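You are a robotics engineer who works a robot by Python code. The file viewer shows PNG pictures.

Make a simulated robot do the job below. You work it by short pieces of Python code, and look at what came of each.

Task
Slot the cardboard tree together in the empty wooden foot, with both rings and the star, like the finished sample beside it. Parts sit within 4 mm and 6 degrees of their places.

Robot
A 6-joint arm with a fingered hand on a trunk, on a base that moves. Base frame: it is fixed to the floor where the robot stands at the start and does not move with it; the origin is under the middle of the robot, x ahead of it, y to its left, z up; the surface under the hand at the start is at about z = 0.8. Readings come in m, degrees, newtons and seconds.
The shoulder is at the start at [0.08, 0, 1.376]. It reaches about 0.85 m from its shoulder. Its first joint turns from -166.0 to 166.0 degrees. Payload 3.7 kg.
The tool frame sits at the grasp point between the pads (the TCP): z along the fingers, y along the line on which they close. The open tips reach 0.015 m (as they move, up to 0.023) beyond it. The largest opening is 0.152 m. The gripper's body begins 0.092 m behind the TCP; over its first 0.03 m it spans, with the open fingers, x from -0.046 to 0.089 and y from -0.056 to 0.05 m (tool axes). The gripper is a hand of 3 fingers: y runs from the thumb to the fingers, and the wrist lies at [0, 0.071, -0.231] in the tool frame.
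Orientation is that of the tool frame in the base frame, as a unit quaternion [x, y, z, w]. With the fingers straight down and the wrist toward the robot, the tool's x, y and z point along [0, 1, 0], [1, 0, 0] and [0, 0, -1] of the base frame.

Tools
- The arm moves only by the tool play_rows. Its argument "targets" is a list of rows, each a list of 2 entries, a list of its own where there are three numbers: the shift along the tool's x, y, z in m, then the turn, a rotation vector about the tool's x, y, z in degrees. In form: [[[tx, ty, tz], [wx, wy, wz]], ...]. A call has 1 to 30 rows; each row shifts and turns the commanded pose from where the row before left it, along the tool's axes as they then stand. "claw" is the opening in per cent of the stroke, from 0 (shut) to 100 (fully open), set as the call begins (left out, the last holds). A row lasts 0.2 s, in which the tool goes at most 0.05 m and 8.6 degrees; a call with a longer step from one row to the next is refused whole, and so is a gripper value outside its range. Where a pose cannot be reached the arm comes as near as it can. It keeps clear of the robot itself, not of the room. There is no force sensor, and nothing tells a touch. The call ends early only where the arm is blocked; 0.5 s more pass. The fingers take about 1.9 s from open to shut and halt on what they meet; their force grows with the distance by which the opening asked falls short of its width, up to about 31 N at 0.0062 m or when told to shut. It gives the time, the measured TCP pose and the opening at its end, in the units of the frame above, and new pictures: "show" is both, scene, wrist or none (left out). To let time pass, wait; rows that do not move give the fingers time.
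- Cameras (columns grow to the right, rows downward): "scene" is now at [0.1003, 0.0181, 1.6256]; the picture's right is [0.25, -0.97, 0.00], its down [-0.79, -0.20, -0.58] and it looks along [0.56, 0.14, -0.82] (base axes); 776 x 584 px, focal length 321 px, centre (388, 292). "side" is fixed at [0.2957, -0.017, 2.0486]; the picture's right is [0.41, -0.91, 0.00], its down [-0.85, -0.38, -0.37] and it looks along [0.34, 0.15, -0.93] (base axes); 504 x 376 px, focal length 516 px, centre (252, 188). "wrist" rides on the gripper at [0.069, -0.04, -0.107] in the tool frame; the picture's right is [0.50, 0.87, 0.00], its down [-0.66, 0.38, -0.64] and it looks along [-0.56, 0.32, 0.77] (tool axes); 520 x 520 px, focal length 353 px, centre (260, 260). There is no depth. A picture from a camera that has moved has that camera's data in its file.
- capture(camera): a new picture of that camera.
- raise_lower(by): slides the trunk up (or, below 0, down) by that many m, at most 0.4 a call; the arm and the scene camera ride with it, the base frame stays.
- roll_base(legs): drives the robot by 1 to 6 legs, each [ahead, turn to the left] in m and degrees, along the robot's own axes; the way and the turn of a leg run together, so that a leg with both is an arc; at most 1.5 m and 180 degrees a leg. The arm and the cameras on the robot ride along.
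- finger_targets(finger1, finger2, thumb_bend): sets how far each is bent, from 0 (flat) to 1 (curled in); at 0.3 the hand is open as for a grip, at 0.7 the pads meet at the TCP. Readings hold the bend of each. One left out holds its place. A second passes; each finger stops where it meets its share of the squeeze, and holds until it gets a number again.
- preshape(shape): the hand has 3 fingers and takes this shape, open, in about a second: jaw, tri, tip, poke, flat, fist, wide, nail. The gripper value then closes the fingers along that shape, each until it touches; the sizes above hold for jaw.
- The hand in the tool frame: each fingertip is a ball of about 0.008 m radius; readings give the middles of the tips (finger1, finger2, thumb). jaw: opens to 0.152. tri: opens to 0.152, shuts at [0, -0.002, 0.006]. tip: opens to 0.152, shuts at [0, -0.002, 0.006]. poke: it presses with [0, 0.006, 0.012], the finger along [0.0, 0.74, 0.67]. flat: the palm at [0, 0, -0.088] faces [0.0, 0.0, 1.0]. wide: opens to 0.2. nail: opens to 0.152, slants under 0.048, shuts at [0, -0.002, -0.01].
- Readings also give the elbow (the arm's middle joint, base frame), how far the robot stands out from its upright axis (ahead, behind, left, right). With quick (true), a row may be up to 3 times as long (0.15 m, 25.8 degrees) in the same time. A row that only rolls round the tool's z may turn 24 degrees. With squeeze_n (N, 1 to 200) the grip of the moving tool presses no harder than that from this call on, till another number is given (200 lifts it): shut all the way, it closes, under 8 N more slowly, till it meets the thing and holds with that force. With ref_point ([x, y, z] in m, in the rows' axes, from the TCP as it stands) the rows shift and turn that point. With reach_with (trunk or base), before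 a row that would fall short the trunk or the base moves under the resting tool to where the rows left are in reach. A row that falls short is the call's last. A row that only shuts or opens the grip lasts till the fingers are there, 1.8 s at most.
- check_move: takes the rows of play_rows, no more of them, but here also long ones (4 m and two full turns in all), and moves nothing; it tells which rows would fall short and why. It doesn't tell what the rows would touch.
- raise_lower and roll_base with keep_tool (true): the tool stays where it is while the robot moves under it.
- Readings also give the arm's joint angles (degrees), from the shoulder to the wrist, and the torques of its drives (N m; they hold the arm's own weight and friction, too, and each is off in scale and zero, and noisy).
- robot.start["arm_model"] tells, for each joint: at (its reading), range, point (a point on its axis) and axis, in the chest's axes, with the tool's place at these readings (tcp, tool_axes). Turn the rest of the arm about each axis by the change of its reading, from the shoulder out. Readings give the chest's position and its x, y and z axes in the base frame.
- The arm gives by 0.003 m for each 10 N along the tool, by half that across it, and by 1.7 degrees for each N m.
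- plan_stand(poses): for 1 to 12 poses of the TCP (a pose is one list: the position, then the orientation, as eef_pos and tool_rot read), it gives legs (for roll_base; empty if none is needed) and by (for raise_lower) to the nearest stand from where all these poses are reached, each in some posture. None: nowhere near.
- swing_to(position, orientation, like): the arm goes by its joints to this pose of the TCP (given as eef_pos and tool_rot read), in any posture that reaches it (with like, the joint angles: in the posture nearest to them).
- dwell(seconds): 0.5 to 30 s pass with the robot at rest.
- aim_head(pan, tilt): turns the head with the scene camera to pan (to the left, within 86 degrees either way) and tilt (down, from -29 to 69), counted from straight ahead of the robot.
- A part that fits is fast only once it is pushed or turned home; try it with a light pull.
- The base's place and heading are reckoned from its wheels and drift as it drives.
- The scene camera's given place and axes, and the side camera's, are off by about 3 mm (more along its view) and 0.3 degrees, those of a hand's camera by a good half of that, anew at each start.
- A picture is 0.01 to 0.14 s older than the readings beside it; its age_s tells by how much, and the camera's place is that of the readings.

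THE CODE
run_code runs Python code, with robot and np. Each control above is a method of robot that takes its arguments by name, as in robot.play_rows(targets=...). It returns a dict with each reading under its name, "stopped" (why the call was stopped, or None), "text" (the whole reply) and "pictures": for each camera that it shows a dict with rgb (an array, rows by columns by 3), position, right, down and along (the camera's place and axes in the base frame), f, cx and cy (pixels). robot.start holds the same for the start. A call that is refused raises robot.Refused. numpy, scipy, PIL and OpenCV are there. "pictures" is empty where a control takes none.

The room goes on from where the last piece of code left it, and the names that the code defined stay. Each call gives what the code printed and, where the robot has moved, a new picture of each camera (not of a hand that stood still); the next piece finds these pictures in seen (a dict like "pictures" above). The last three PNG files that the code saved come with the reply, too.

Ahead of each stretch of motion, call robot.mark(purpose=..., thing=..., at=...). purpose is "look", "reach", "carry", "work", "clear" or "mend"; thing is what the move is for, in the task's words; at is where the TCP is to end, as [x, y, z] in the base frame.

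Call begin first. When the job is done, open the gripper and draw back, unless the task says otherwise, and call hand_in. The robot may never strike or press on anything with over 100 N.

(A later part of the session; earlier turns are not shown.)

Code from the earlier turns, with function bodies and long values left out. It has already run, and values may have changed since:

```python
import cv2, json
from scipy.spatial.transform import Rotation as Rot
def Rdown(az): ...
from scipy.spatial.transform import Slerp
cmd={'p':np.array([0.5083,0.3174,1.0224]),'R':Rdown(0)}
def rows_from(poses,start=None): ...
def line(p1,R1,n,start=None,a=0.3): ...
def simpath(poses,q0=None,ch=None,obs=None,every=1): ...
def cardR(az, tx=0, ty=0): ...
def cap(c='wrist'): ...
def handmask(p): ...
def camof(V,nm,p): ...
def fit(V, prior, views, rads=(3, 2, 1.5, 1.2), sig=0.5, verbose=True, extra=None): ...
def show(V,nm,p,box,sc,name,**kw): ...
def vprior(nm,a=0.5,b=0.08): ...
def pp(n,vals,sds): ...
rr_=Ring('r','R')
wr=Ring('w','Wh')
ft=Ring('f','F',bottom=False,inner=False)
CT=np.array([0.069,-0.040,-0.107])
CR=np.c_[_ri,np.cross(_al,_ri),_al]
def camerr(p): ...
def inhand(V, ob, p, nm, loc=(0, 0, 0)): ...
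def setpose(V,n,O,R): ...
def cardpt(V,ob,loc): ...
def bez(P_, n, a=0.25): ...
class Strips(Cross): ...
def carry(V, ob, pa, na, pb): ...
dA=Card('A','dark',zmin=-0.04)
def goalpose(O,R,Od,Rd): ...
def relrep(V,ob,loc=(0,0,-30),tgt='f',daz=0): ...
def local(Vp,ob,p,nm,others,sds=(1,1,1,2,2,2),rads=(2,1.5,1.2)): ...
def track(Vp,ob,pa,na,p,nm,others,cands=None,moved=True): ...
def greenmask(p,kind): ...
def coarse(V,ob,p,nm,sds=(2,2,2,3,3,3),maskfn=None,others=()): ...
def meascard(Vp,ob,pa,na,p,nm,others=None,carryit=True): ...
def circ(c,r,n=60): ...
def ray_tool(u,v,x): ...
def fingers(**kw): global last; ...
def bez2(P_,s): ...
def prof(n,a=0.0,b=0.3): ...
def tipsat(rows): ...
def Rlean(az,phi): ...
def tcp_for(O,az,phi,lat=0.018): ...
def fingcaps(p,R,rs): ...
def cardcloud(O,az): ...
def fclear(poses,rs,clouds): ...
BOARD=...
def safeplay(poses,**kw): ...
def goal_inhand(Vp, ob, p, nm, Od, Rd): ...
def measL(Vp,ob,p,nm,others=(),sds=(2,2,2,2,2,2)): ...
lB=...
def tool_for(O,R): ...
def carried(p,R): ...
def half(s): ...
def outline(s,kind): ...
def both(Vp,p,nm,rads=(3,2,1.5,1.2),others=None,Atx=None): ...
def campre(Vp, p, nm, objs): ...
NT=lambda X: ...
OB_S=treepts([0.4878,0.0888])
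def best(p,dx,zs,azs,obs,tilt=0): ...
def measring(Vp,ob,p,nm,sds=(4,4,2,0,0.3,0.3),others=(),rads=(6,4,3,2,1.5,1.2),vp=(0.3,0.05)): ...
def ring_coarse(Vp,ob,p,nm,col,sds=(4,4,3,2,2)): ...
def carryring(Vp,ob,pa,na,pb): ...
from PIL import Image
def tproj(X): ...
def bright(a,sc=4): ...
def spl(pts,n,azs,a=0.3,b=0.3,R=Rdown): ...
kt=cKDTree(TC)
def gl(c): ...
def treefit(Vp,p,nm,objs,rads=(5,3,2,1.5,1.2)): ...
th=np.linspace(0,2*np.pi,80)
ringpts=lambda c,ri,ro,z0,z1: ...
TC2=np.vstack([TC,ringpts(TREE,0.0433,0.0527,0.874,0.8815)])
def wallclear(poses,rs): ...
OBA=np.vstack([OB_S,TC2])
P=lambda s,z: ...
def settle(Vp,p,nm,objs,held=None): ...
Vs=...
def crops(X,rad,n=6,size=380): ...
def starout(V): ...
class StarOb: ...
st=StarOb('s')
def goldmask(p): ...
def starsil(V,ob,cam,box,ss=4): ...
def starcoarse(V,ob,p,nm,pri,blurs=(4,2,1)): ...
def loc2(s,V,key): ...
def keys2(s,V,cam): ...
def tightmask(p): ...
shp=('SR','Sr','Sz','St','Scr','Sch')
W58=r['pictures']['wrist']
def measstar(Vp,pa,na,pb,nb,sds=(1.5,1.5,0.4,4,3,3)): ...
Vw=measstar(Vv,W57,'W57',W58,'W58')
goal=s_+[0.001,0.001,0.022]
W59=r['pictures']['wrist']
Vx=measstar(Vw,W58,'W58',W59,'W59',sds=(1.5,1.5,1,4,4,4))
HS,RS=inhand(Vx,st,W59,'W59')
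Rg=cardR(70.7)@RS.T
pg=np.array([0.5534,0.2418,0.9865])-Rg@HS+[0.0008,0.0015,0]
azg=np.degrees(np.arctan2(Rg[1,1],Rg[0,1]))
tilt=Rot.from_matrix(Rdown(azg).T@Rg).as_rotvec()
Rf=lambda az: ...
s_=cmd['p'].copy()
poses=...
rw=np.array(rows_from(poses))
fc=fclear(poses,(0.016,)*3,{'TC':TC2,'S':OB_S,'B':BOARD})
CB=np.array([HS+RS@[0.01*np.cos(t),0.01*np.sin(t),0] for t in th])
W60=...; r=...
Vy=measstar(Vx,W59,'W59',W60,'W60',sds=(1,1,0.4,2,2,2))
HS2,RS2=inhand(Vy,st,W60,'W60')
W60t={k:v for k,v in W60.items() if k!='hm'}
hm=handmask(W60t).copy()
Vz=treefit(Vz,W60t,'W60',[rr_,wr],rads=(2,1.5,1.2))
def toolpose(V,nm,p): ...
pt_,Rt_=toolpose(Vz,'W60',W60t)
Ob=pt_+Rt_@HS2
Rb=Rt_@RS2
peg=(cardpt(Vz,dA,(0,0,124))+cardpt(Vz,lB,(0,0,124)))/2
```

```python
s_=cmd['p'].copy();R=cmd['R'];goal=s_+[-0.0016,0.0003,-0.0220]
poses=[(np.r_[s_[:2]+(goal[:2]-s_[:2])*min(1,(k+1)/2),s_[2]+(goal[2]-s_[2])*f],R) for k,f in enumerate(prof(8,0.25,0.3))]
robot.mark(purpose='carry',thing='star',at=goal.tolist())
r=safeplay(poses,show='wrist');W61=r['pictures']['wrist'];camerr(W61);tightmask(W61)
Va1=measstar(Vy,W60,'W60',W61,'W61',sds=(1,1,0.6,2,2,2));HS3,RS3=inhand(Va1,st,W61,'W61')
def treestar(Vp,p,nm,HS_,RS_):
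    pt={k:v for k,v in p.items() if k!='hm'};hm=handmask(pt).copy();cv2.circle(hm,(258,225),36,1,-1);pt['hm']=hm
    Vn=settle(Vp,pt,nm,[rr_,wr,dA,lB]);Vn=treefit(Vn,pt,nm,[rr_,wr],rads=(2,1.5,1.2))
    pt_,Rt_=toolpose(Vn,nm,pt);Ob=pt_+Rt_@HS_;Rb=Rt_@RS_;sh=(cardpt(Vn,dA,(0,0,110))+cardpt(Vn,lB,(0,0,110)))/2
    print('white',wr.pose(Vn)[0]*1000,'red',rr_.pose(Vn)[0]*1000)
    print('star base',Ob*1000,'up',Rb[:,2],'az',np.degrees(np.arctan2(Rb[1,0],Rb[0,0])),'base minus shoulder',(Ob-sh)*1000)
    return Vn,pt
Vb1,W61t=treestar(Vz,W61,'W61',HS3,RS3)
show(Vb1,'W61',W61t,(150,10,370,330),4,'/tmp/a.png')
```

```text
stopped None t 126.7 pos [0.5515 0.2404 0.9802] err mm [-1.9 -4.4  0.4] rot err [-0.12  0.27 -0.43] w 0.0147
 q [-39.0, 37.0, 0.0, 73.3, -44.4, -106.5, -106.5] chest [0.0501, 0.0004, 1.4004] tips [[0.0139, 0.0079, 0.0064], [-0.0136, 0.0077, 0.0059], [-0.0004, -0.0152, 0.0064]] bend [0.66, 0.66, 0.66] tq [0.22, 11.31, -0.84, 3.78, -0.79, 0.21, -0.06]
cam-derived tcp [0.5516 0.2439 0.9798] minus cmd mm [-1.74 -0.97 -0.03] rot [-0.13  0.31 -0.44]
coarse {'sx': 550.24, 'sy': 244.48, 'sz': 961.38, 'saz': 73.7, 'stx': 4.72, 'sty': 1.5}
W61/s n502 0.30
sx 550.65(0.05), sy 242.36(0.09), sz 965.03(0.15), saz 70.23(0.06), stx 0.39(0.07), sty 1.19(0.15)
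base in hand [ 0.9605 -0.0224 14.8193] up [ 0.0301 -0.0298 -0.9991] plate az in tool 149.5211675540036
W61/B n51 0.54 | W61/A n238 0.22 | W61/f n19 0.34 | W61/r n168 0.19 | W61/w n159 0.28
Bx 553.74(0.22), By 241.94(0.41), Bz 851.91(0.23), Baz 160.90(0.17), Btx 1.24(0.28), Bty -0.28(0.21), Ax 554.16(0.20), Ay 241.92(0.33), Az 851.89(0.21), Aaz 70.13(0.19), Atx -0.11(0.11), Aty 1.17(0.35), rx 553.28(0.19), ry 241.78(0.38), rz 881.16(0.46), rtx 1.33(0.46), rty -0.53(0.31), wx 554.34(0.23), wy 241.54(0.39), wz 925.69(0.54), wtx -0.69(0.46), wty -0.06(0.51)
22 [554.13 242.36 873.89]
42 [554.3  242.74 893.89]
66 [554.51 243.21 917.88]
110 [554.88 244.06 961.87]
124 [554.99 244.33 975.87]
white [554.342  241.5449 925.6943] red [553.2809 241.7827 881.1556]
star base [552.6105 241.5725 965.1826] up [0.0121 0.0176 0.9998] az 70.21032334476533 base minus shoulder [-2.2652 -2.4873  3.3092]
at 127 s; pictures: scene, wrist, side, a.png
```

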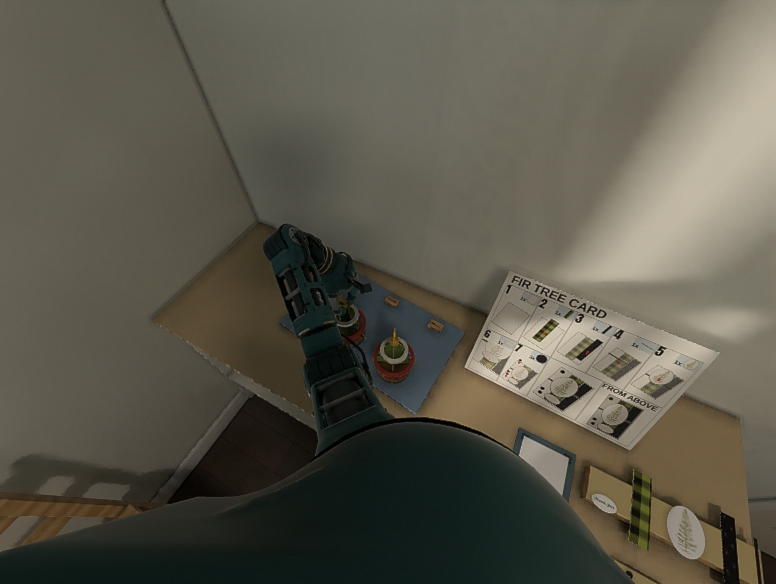

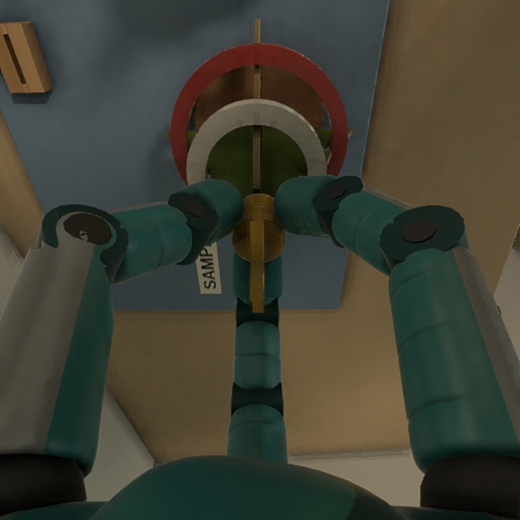

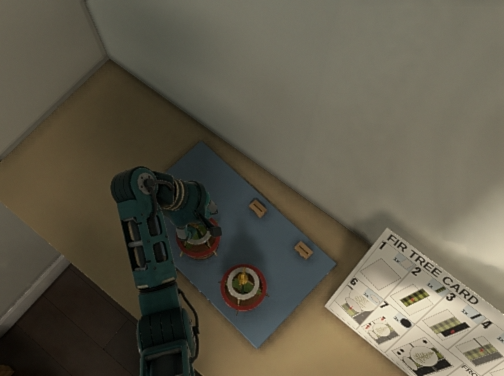

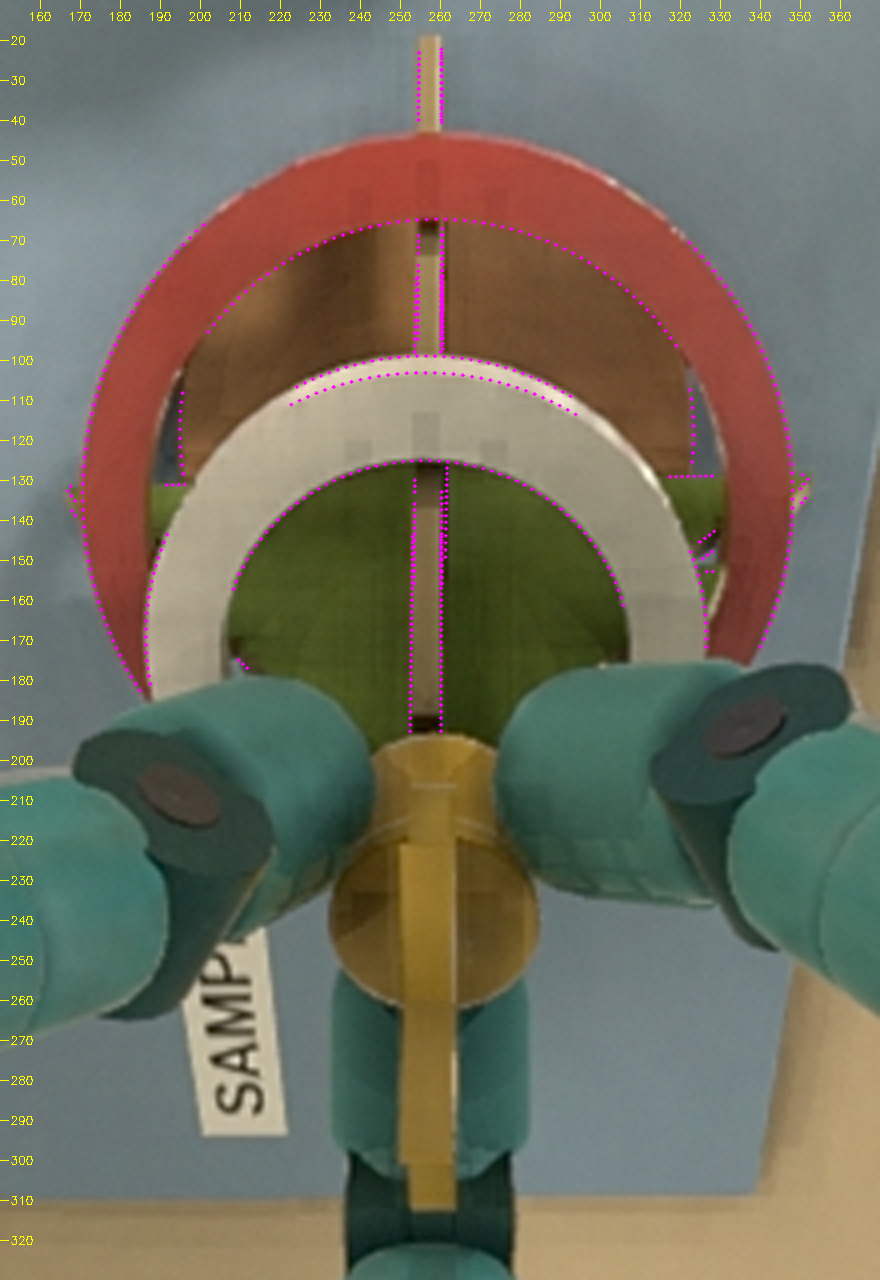

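```python
s_=cmd['p'].copy();R=cmd['R'];goal=s_+[0.0006,0.0,-0.0048]
robot.mark(purpose='work',thing='star',at=goal.tolist())
r=safeplay(line(goal,R,3),show='wrist');W62=r['pictures']['wrist'];camerr(W62);tightmask(W62)
Va2=measstar(Va1,W61,'W61',W62,'W62',sds=(1,1,0.8,2,2,2));HS4,RS4=inhand(Va2,st,W62,'W62')
Vb2,W62t=treestar(Vz,W62,'W62',HS4,RS4)
Image.fromarray(np.hstack([bright(W_['rgb'][120:330,200:320],5) for W_ in (W60,W61,W62)])).save('/tmp/a.png')
```

```text
stopped None t 127.8 pos [0.5541 0.2425 0.9763] err mm [ 0.1 -2.3  1.3] rot err [-0.08  0.16 -0.42] w 0.0158
 q [-39.0, 37.2, 0.0, 72.3, -44.2, -105.8, -105.8] chest [0.0485, -0.0, 1.4011] tips [[0.0139, 0.0079, 0.0064], [-0.0136, 0.0077, 0.0059], [-0.0002, -0.0146, 0.0037]] bend [0.66, 0.66, 0.66] tq [0.6, 10.84, -0.73, 3.74, -0.39, 0.15, -0.05]
cam-derived tcp [0.5544 0.243  0.9772] minus cmd mm [ 0.47 -1.85  2.24] rot [-0.08  0.09 -0.42]
coarse {'sx': 553.96, 'sy': 243.69, 'sz': 959.32, 'saz': 69.85, 'stx': 0.44, 'sty': 1.62}
W62/s n532 0.23
sx 553.43(0.05), sy 241.73(0.09), sz 962.95(0.15), saz 70.55(0.06), stx -0.03(0.06), sty 1.17(0.10)
base in hand [ 0.8963  0.2    14.351 ] up [ 0.0307 -0.0253 -0.9992] plate az in tool 149.21985537970428
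W62/B n33 0.21 | W62/A n244 0.24 | W62/f n18 0.23 | W62/r n170 0.21 | W62/w n163 0.29
Bx 553.87(0.23), By 241.66(0.40), Bz 851.90(0.23), Baz 160.73(0.19), Btx -0.03(0.31), Bty -0.24(0.23), Ax 553.68(0.20), Ay 241.59(0.33), Az 851.90(0.21), Aaz 70.67(0.17), Atx 0.34(0.11), Aty 0.00(0.36), rx 553.64(0.20), ry 241.61(0.39), rz 880.64(0.44), rtx 1.40(0.46), rty -0.29(0.31), wx 554.92(0.23), wy 241.57(0.40), wz 925.12(0.52), wtx -0.81(0.46), wty 0.13(0.48)
22 [553.88 241.58 873.9 ]
42 [553.97 241.55 893.9 ]
66 [554.08 241.5  917.9 ]
110 [554.29 241.42 961.9 ]
124 [554.35 241.39 975.9 ]
white [554.9217 241.5656 925.12  ] red [553.6437 241.6144 880.6351]
star base [553.6143 241.9849 962.0749] up [0.0061 0.0193 0.9998] az 70.54277928794298 base minus shoulder [-0.6709  0.5661  0.1726]
at 128 s; pictures: scene, wrist, side, a.png
```

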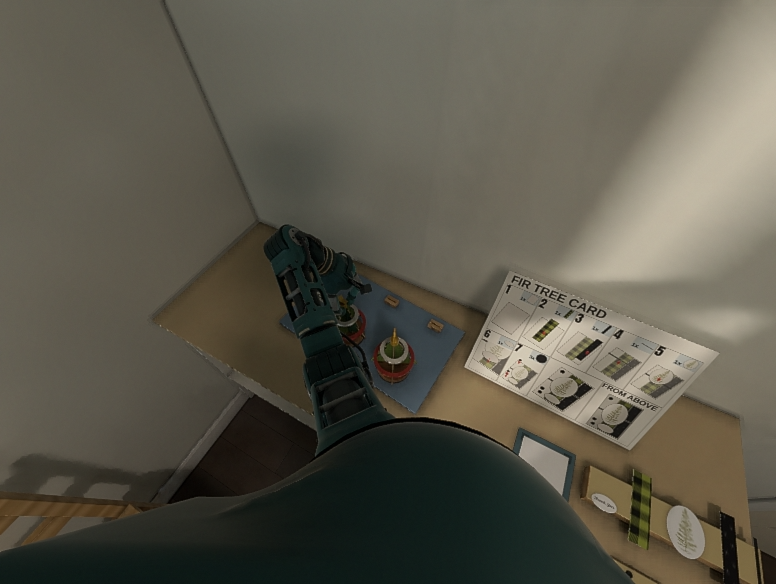

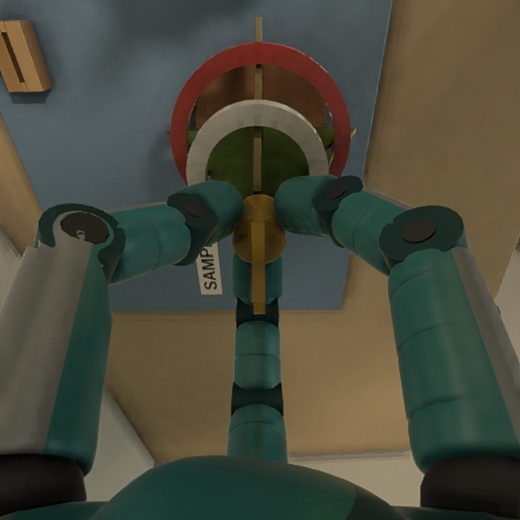

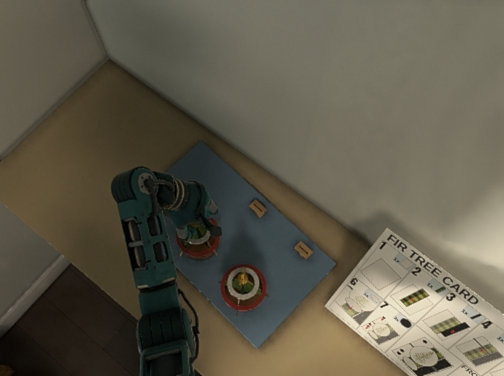

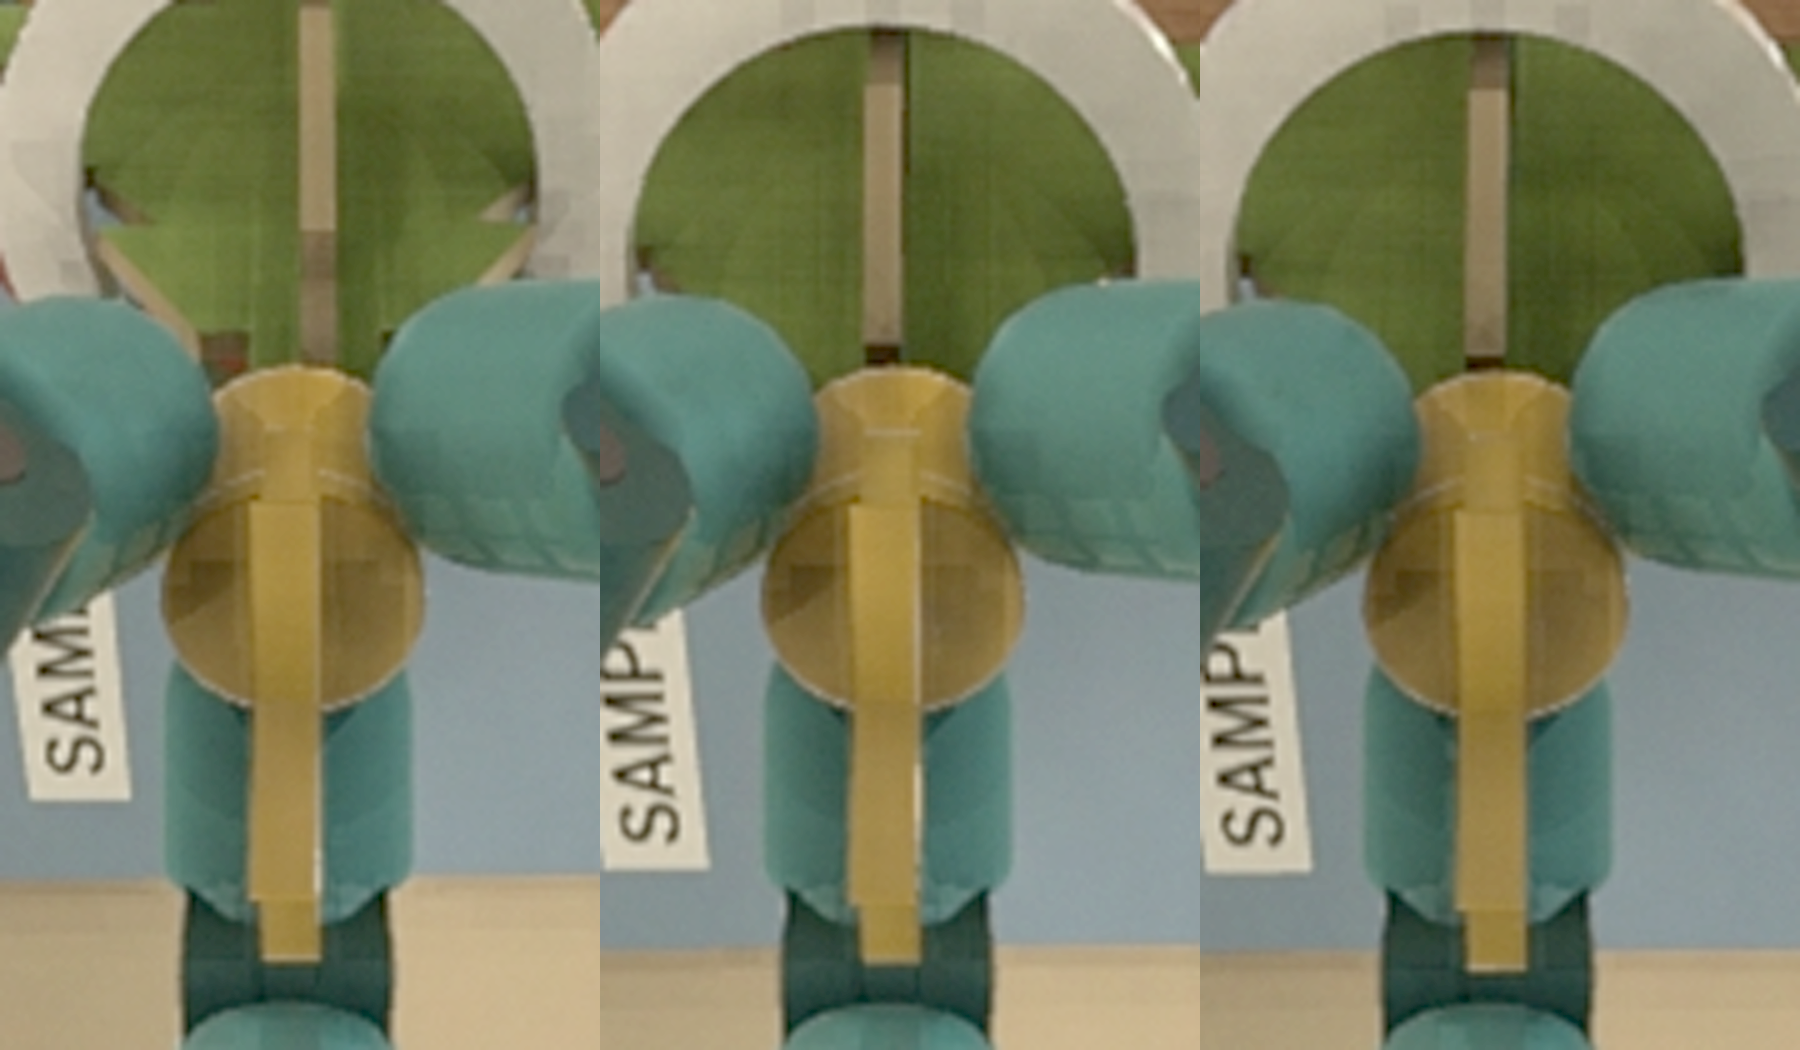

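```python
s_=cmd['p'].copy();R=cmd['R'];top=np.r_[s_[:2],1.042];Rtop=Rdown(140)
sl=Slerp([0,1],Rot.from_matrix([R,Rtop]))
poses=[(s_+[0,0,0.001],R),(s_+[0,0,0.002],R),(s_+[0,0,0.003],R)]+[(s_+[0,0,0.003]+(top-s_-[0,0,0.003])*f,sl(min(1,f)).as_matrix()) for f in prof(6,0.4,0.3)]
o=starout(Va2);STAR3=np.array([np.array([0.5538,0.2417,0.962])+cardR(70.6)@[q[0],y,q[1]] for q in np.vstack([o,(o+np.roll(o,1,0))/2]) for y in(-0.002,0.002)])
print(fclear([(p+[0,-0.002,0],R_) for p,R_ in poses],(0.04,)*3,{'star':STAR3,'TC':TC2,'S':OB_S}));simpath(poses,every=4,obs=OBA)
robot.mark(purpose='clear',thing='star',at=top.tolist())
r=safeplay(poses,claw=42,squeeze_n=10,show='wrist')
if r:
    W63=r['pictures']['wrist'];camerr(W63)
    Image.fromarray(bright(W63['rgb'][10:290,140:380],4)).save('/tmp/a.png')
```

```text
{'star': [20, 20, 20, 19, 15, 12, 18, 29, 34], 'TC': [20, 21, 21, 23, 27, 35, 44, 55, 60], 'S': [105, 106, 106, 110, 115, 115, 117, 118, 119]}
0 [0.554 0.245 0.976] [ -39.   37.   72.  -44. -105. -106.] err 0.0 clear obs 0.079 wall 0.200
4 [0.554 0.245 0.994] [ -39.   37.   76.  -44. -106. -110.] err 0.0 clear obs 0.097 wall 0.200
8 [0.554 0.245 1.042] [ -38.   38.   87.  -42. -109. -122.] err 0.0 clear obs 0.145 wall 0.200
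stopped None t 130.0 pos [0.5527 0.2416 1.0411] err mm [-1.3 -3.2 -0.9] rot err [-0.1  -0.05 -0.1 ] w 0.0644
 q [-37.7, 37.2, 0.0, 88.3, -41.8, -109.5, -122.3] chest [0.049, 0.0002, 1.4011] tips [[0.0347, 0.02, 0.0058], [-0.0349, 0.0199, 0.0058], [0.0, -0.0403, 0.0062]] bend [0.53, 0.53, 0.53] tq [-0.27, 11.69, -1.06, 3.66, -0.71, 0.43, -0.02]
cam-derived tcp [0.5536 0.2428 1.0414] minus cmd mm [-0.35 -2.01 -0.64] rot [ 0.04 -0.04 -0.03]
at 130 s; pictures: scene, wrist, side, a.png
```

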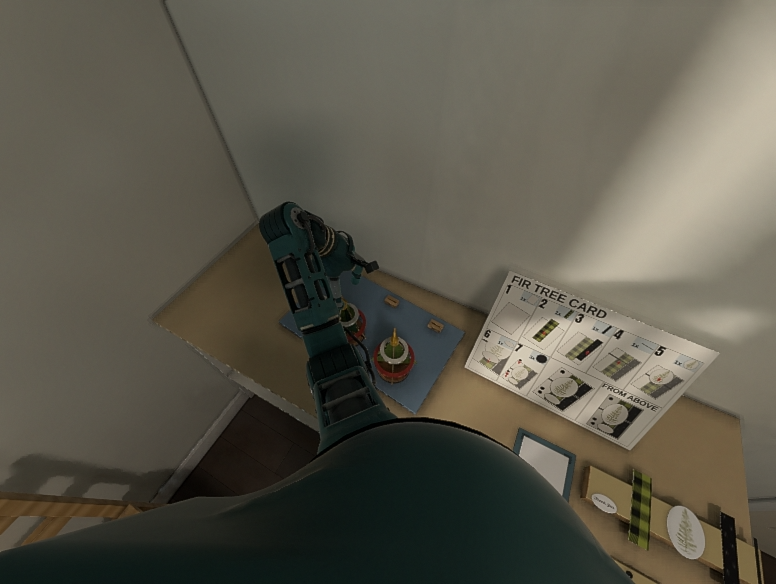

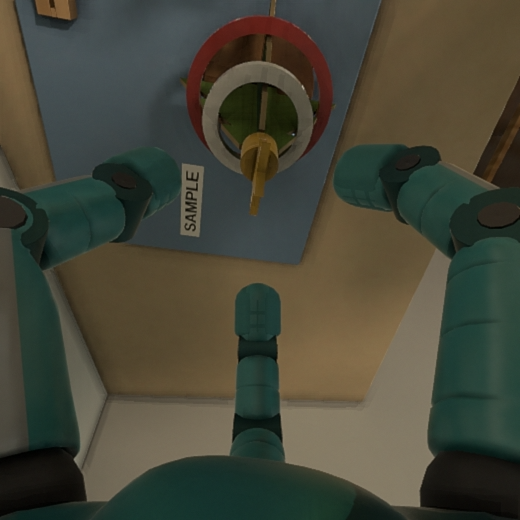

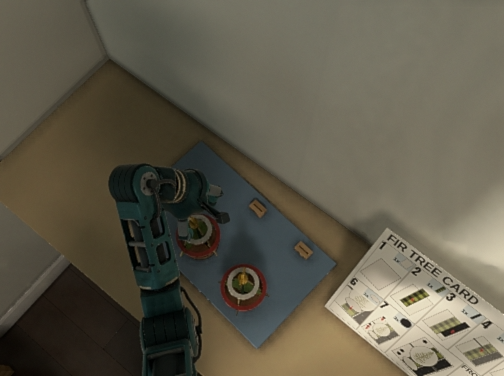

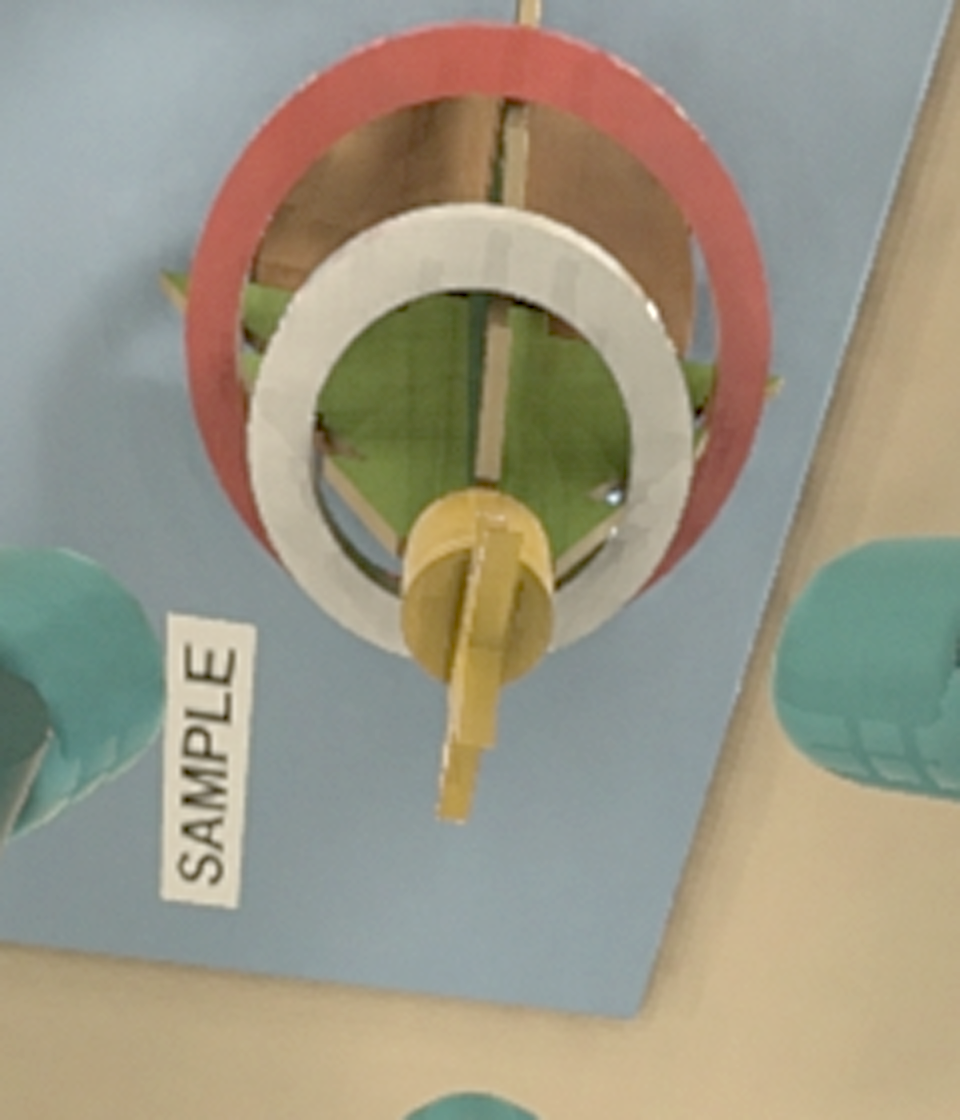

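```python
Vc1=dict(Vb2);Vc1.update({k:Va2[k] for k in shp});Vc1.update(sx=553.8,sy=241.7,sz=961.9,saz=70.6,stx=0,sty=0,rz=881.4,wz=925.5,rtx=0,rty=0,wtx=0,wty=0)
Vc1=settle(Vc1,W63,'W63',[rr_,wr,dA,lB,st])
pr={**vprior('W63',1.0,0.1),**pp('s',[553.8,241.7,961.9,70.6,0,0],(3,3,3,5,3,3))}
for n_,az in(('A',70.7),('B',160.7)): pr.update(pp(n_,[553.8,241.6,851.9,az,0,0],(1,1,0.4,1,1.5,1.5)))
pr.update(pp('r',[553.6,241.6,881.4,0,0,0],(2,2,2,0,1.5,1.5)));pr.update(pp('w',[554.3,241.6,925.5,0,0,0],(2,2,2,0,1.5,1.5)))
def ex_(v):
    e=[]
    for h in (-30,40,120): e+=list((cardpt(v,dA,(0,0,h))-cardpt(v,lB,(0,0,h)))*1000/0.5)
    return e+list((cardpt(v,dA,(0,0,-30))*1000-[553.9,241.5,821.85])/0.4)
Vc1=fit(Vc1,pr,{'W63':(W63,[lB,dA,ft,rr_,wr,st])},rads=(3,2,1.5,1.2),extra=ex_)
show(Vc1,'W63',W63,(160,0,360,230),5,'/tmp/a.png')
```

```text
W63/B n139 0.15 | W63/A n168 0.36 | W63/f n11 0.64 | W63/r n156 0.17 | W63/w n170 0.12 | W63/s n440 0.26
sx 553.34(0.28), sy 242.35(0.44), sz 960.06(0.61), saz 70.25(0.16), stx -0.12(0.12), sty 0.66(0.16), Ax 553.66(0.24), Ay 241.53(0.32), Az 851.90(0.24), Aaz 70.49(0.25), Atx 0.05(0.12), Aty 0.00(0.26), Bx 553.55(0.26), By 241.49(0.41), Bz 851.90(0.27), Baz 160.90(0.17), Btx 0.01(0.12), Bty 0.04(0.14), rx 553.28(0.23), ry 241.55(0.42), rz 879.94(0.58), rtx 0.84(0.46), rty -0.16(0.37), wx 554.28(0.25), wy 241.24(0.42), wz 925.46(0.60), wtx -0.11(0.39), wty -0.13(0.35)
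at 130 s; pictures: a.png
```

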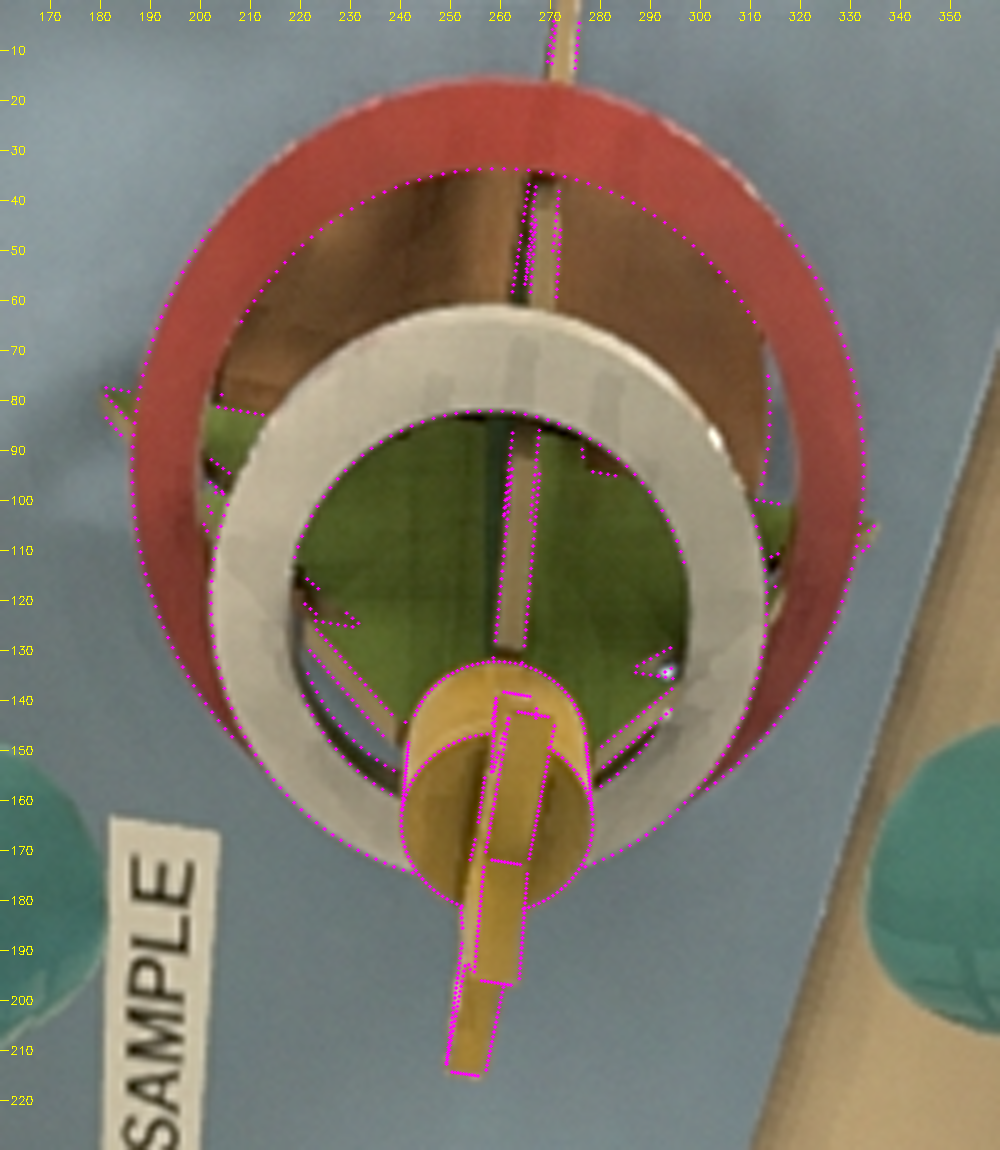

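```python
s_=cmd['p'].copy();end=np.array([0.515,0.375,1.085])
poses=spl([s_,(0.551,0.262,1.066),(0.535,0.32,1.082),end],9,[140,150,165,172],a=0.25,b=0.35)
fc=fclear(poses,(0.084,)*3,{'star':STAR3,'TC':TC2,'S':OB_S});print(fc);simpath(poses,every=4,obs=np.vstack([OBA,STAR3]))
robot.mark(purpose='clear',thing='cardboard tree',at=end.tolist())
r=safeplay(poses,claw=100,squeeze_n=200,show='both')
C_=cap('scene');S_=cap('side')
Image.fromarray(np.hstack([bright(C_['rgb'][255:420,270:480],4.2),bright(S_['rgb'][165:330,140:350],4.2)])).save('/tmp/a.png')
```

```text
{'star': [73, 76, 77, 83, 90, 98, 108, 115, 120], 'TC': [91, 98, 102, 109, 115, 122, 130, 136, 140], 'S': [107, 115, 128, 143, 159, 175, 191, 202, 207]}
0 [0.554 0.248 1.049] [ -38.   38.   88.  -41. -109. -124.] err 0.0 clear obs 0.116 wall 0.201
4 [0.536 0.317 1.082] [ -45.   42.   88.  -35. -104. -137.] err 0.0 clear obs 0.162 wall 0.235
8 [0.515 0.375 1.085] [ -51.   45.   82.  -34. -101. -136.] err 0.0 clear obs 0.177 wall 0.262
stopped None t 132.3 pos [0.5148 0.3726 1.0848] err mm [-0.2 -2.4 -0.2] rot err [-0.16  0.01 -0.03] w 0.1508
 q [-50.4, 45.1, 0.0, 82.2, -34.0, -101.5, -136.3] chest [0.049, 0.0003, 1.4011] tips [[0.0725, 0.0418, 0.0055], [-0.0732, 0.0429, 0.0062], [0.0006, -0.0841, 0.0063]] bend [0.3, 0.29, 0.31] tq [0.59, 13.02, -0.68, 3.44, -0.39, 0.56, 0.04]
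at 132 s; pictures: scene, wrist, side, a.png
```

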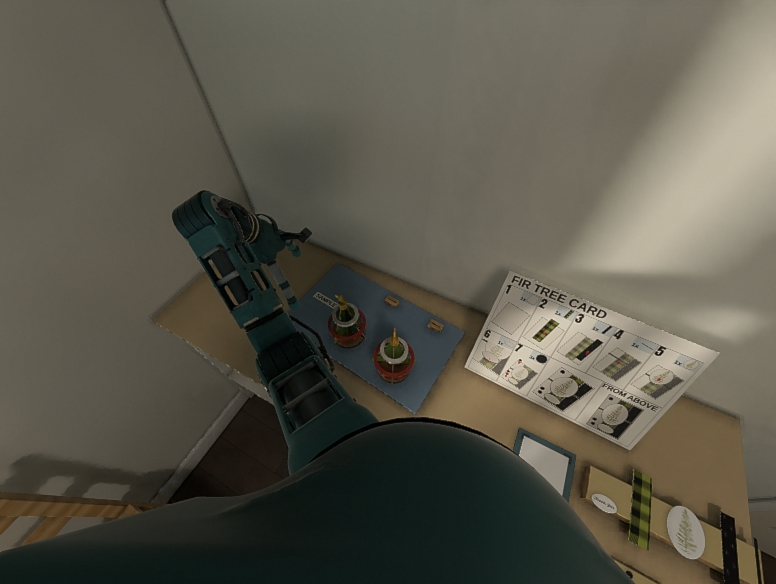

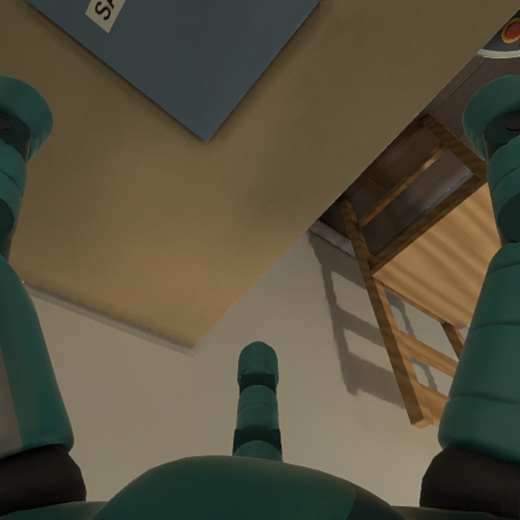

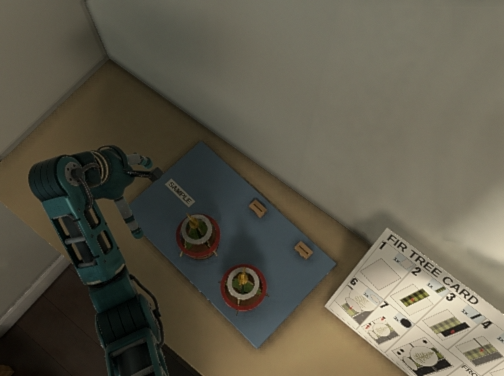

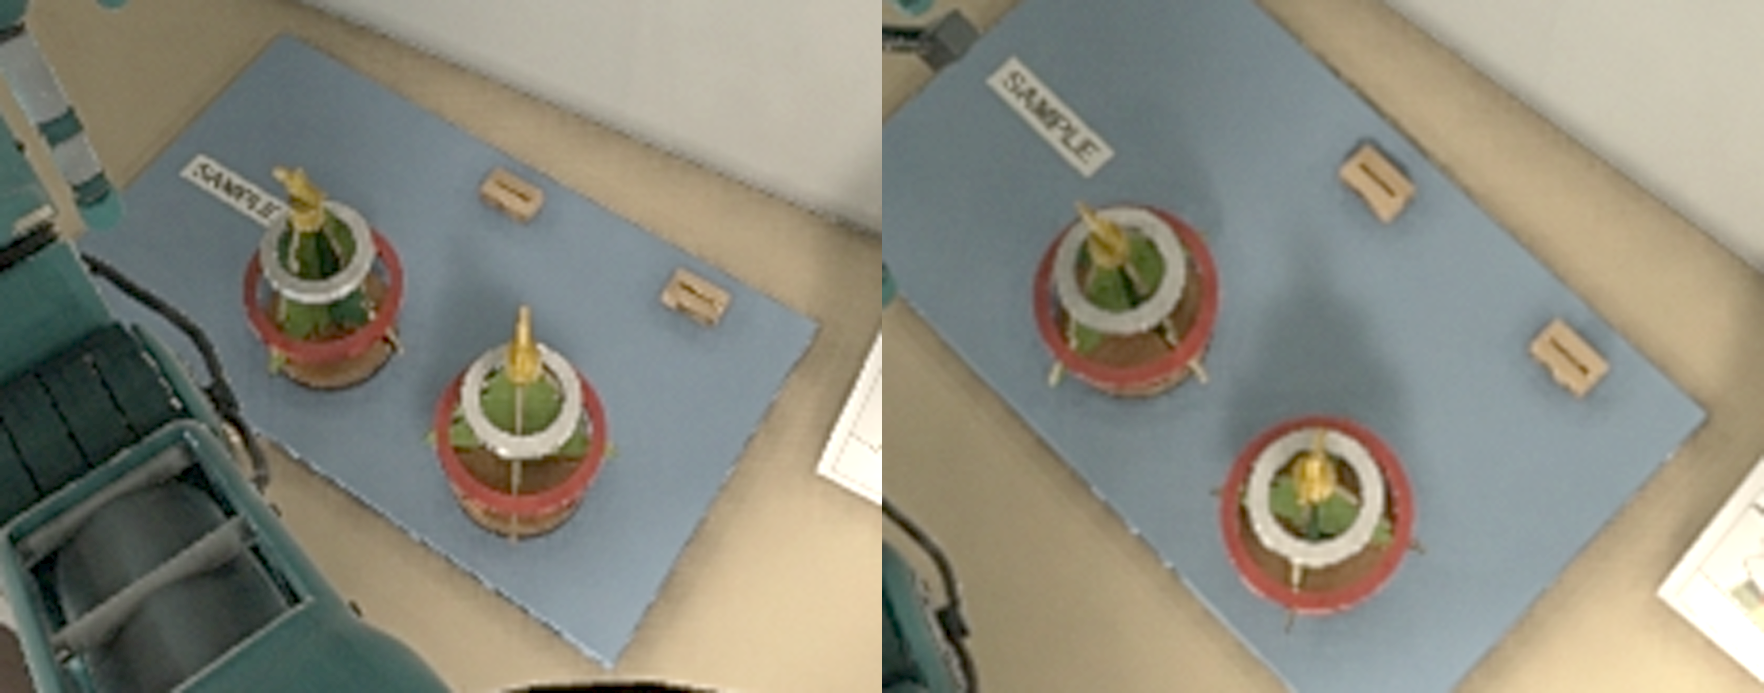

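```python
S0_=robot.start['pictures']['side']['rgb'] if 'side' in robot.start['pictures'] else None
if S0_ is not None:
    df=np.abs(cv2.GaussianBlur(S0_,(0,0),1).astype(int)-cv2.GaussianBlur(S_['rgb'],(0,0),1).astype(int)).max(2)
    Image.fromarray(np.hstack([S0_,S_['rgb'],np.dstack([np.clip(df*5,0,255).astype(np.uint8)]*3)])).save('/tmp/a.png')
C0_=robot.start['pictures']['scene']['rgb'];Image.fromarray(np.hstack([C0_,C_['rgb']])).save('/tmp/b.png')
```

```text
at 132 s; pictures: a.png, b.png
```

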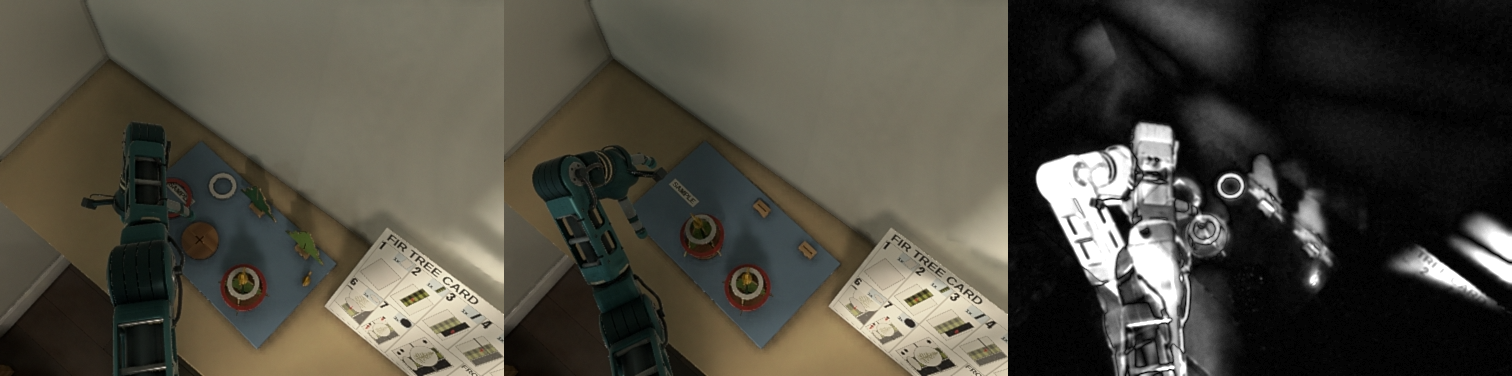

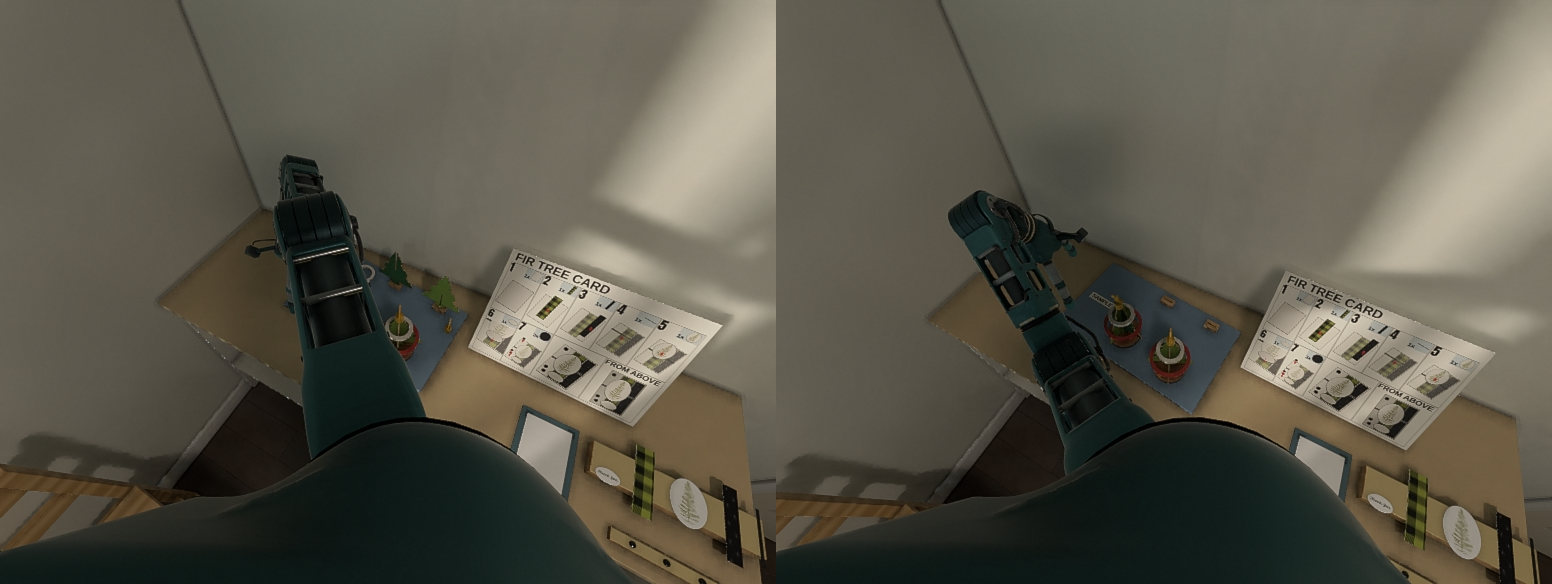

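Request:
hand_in()

```text
Handed in.
```

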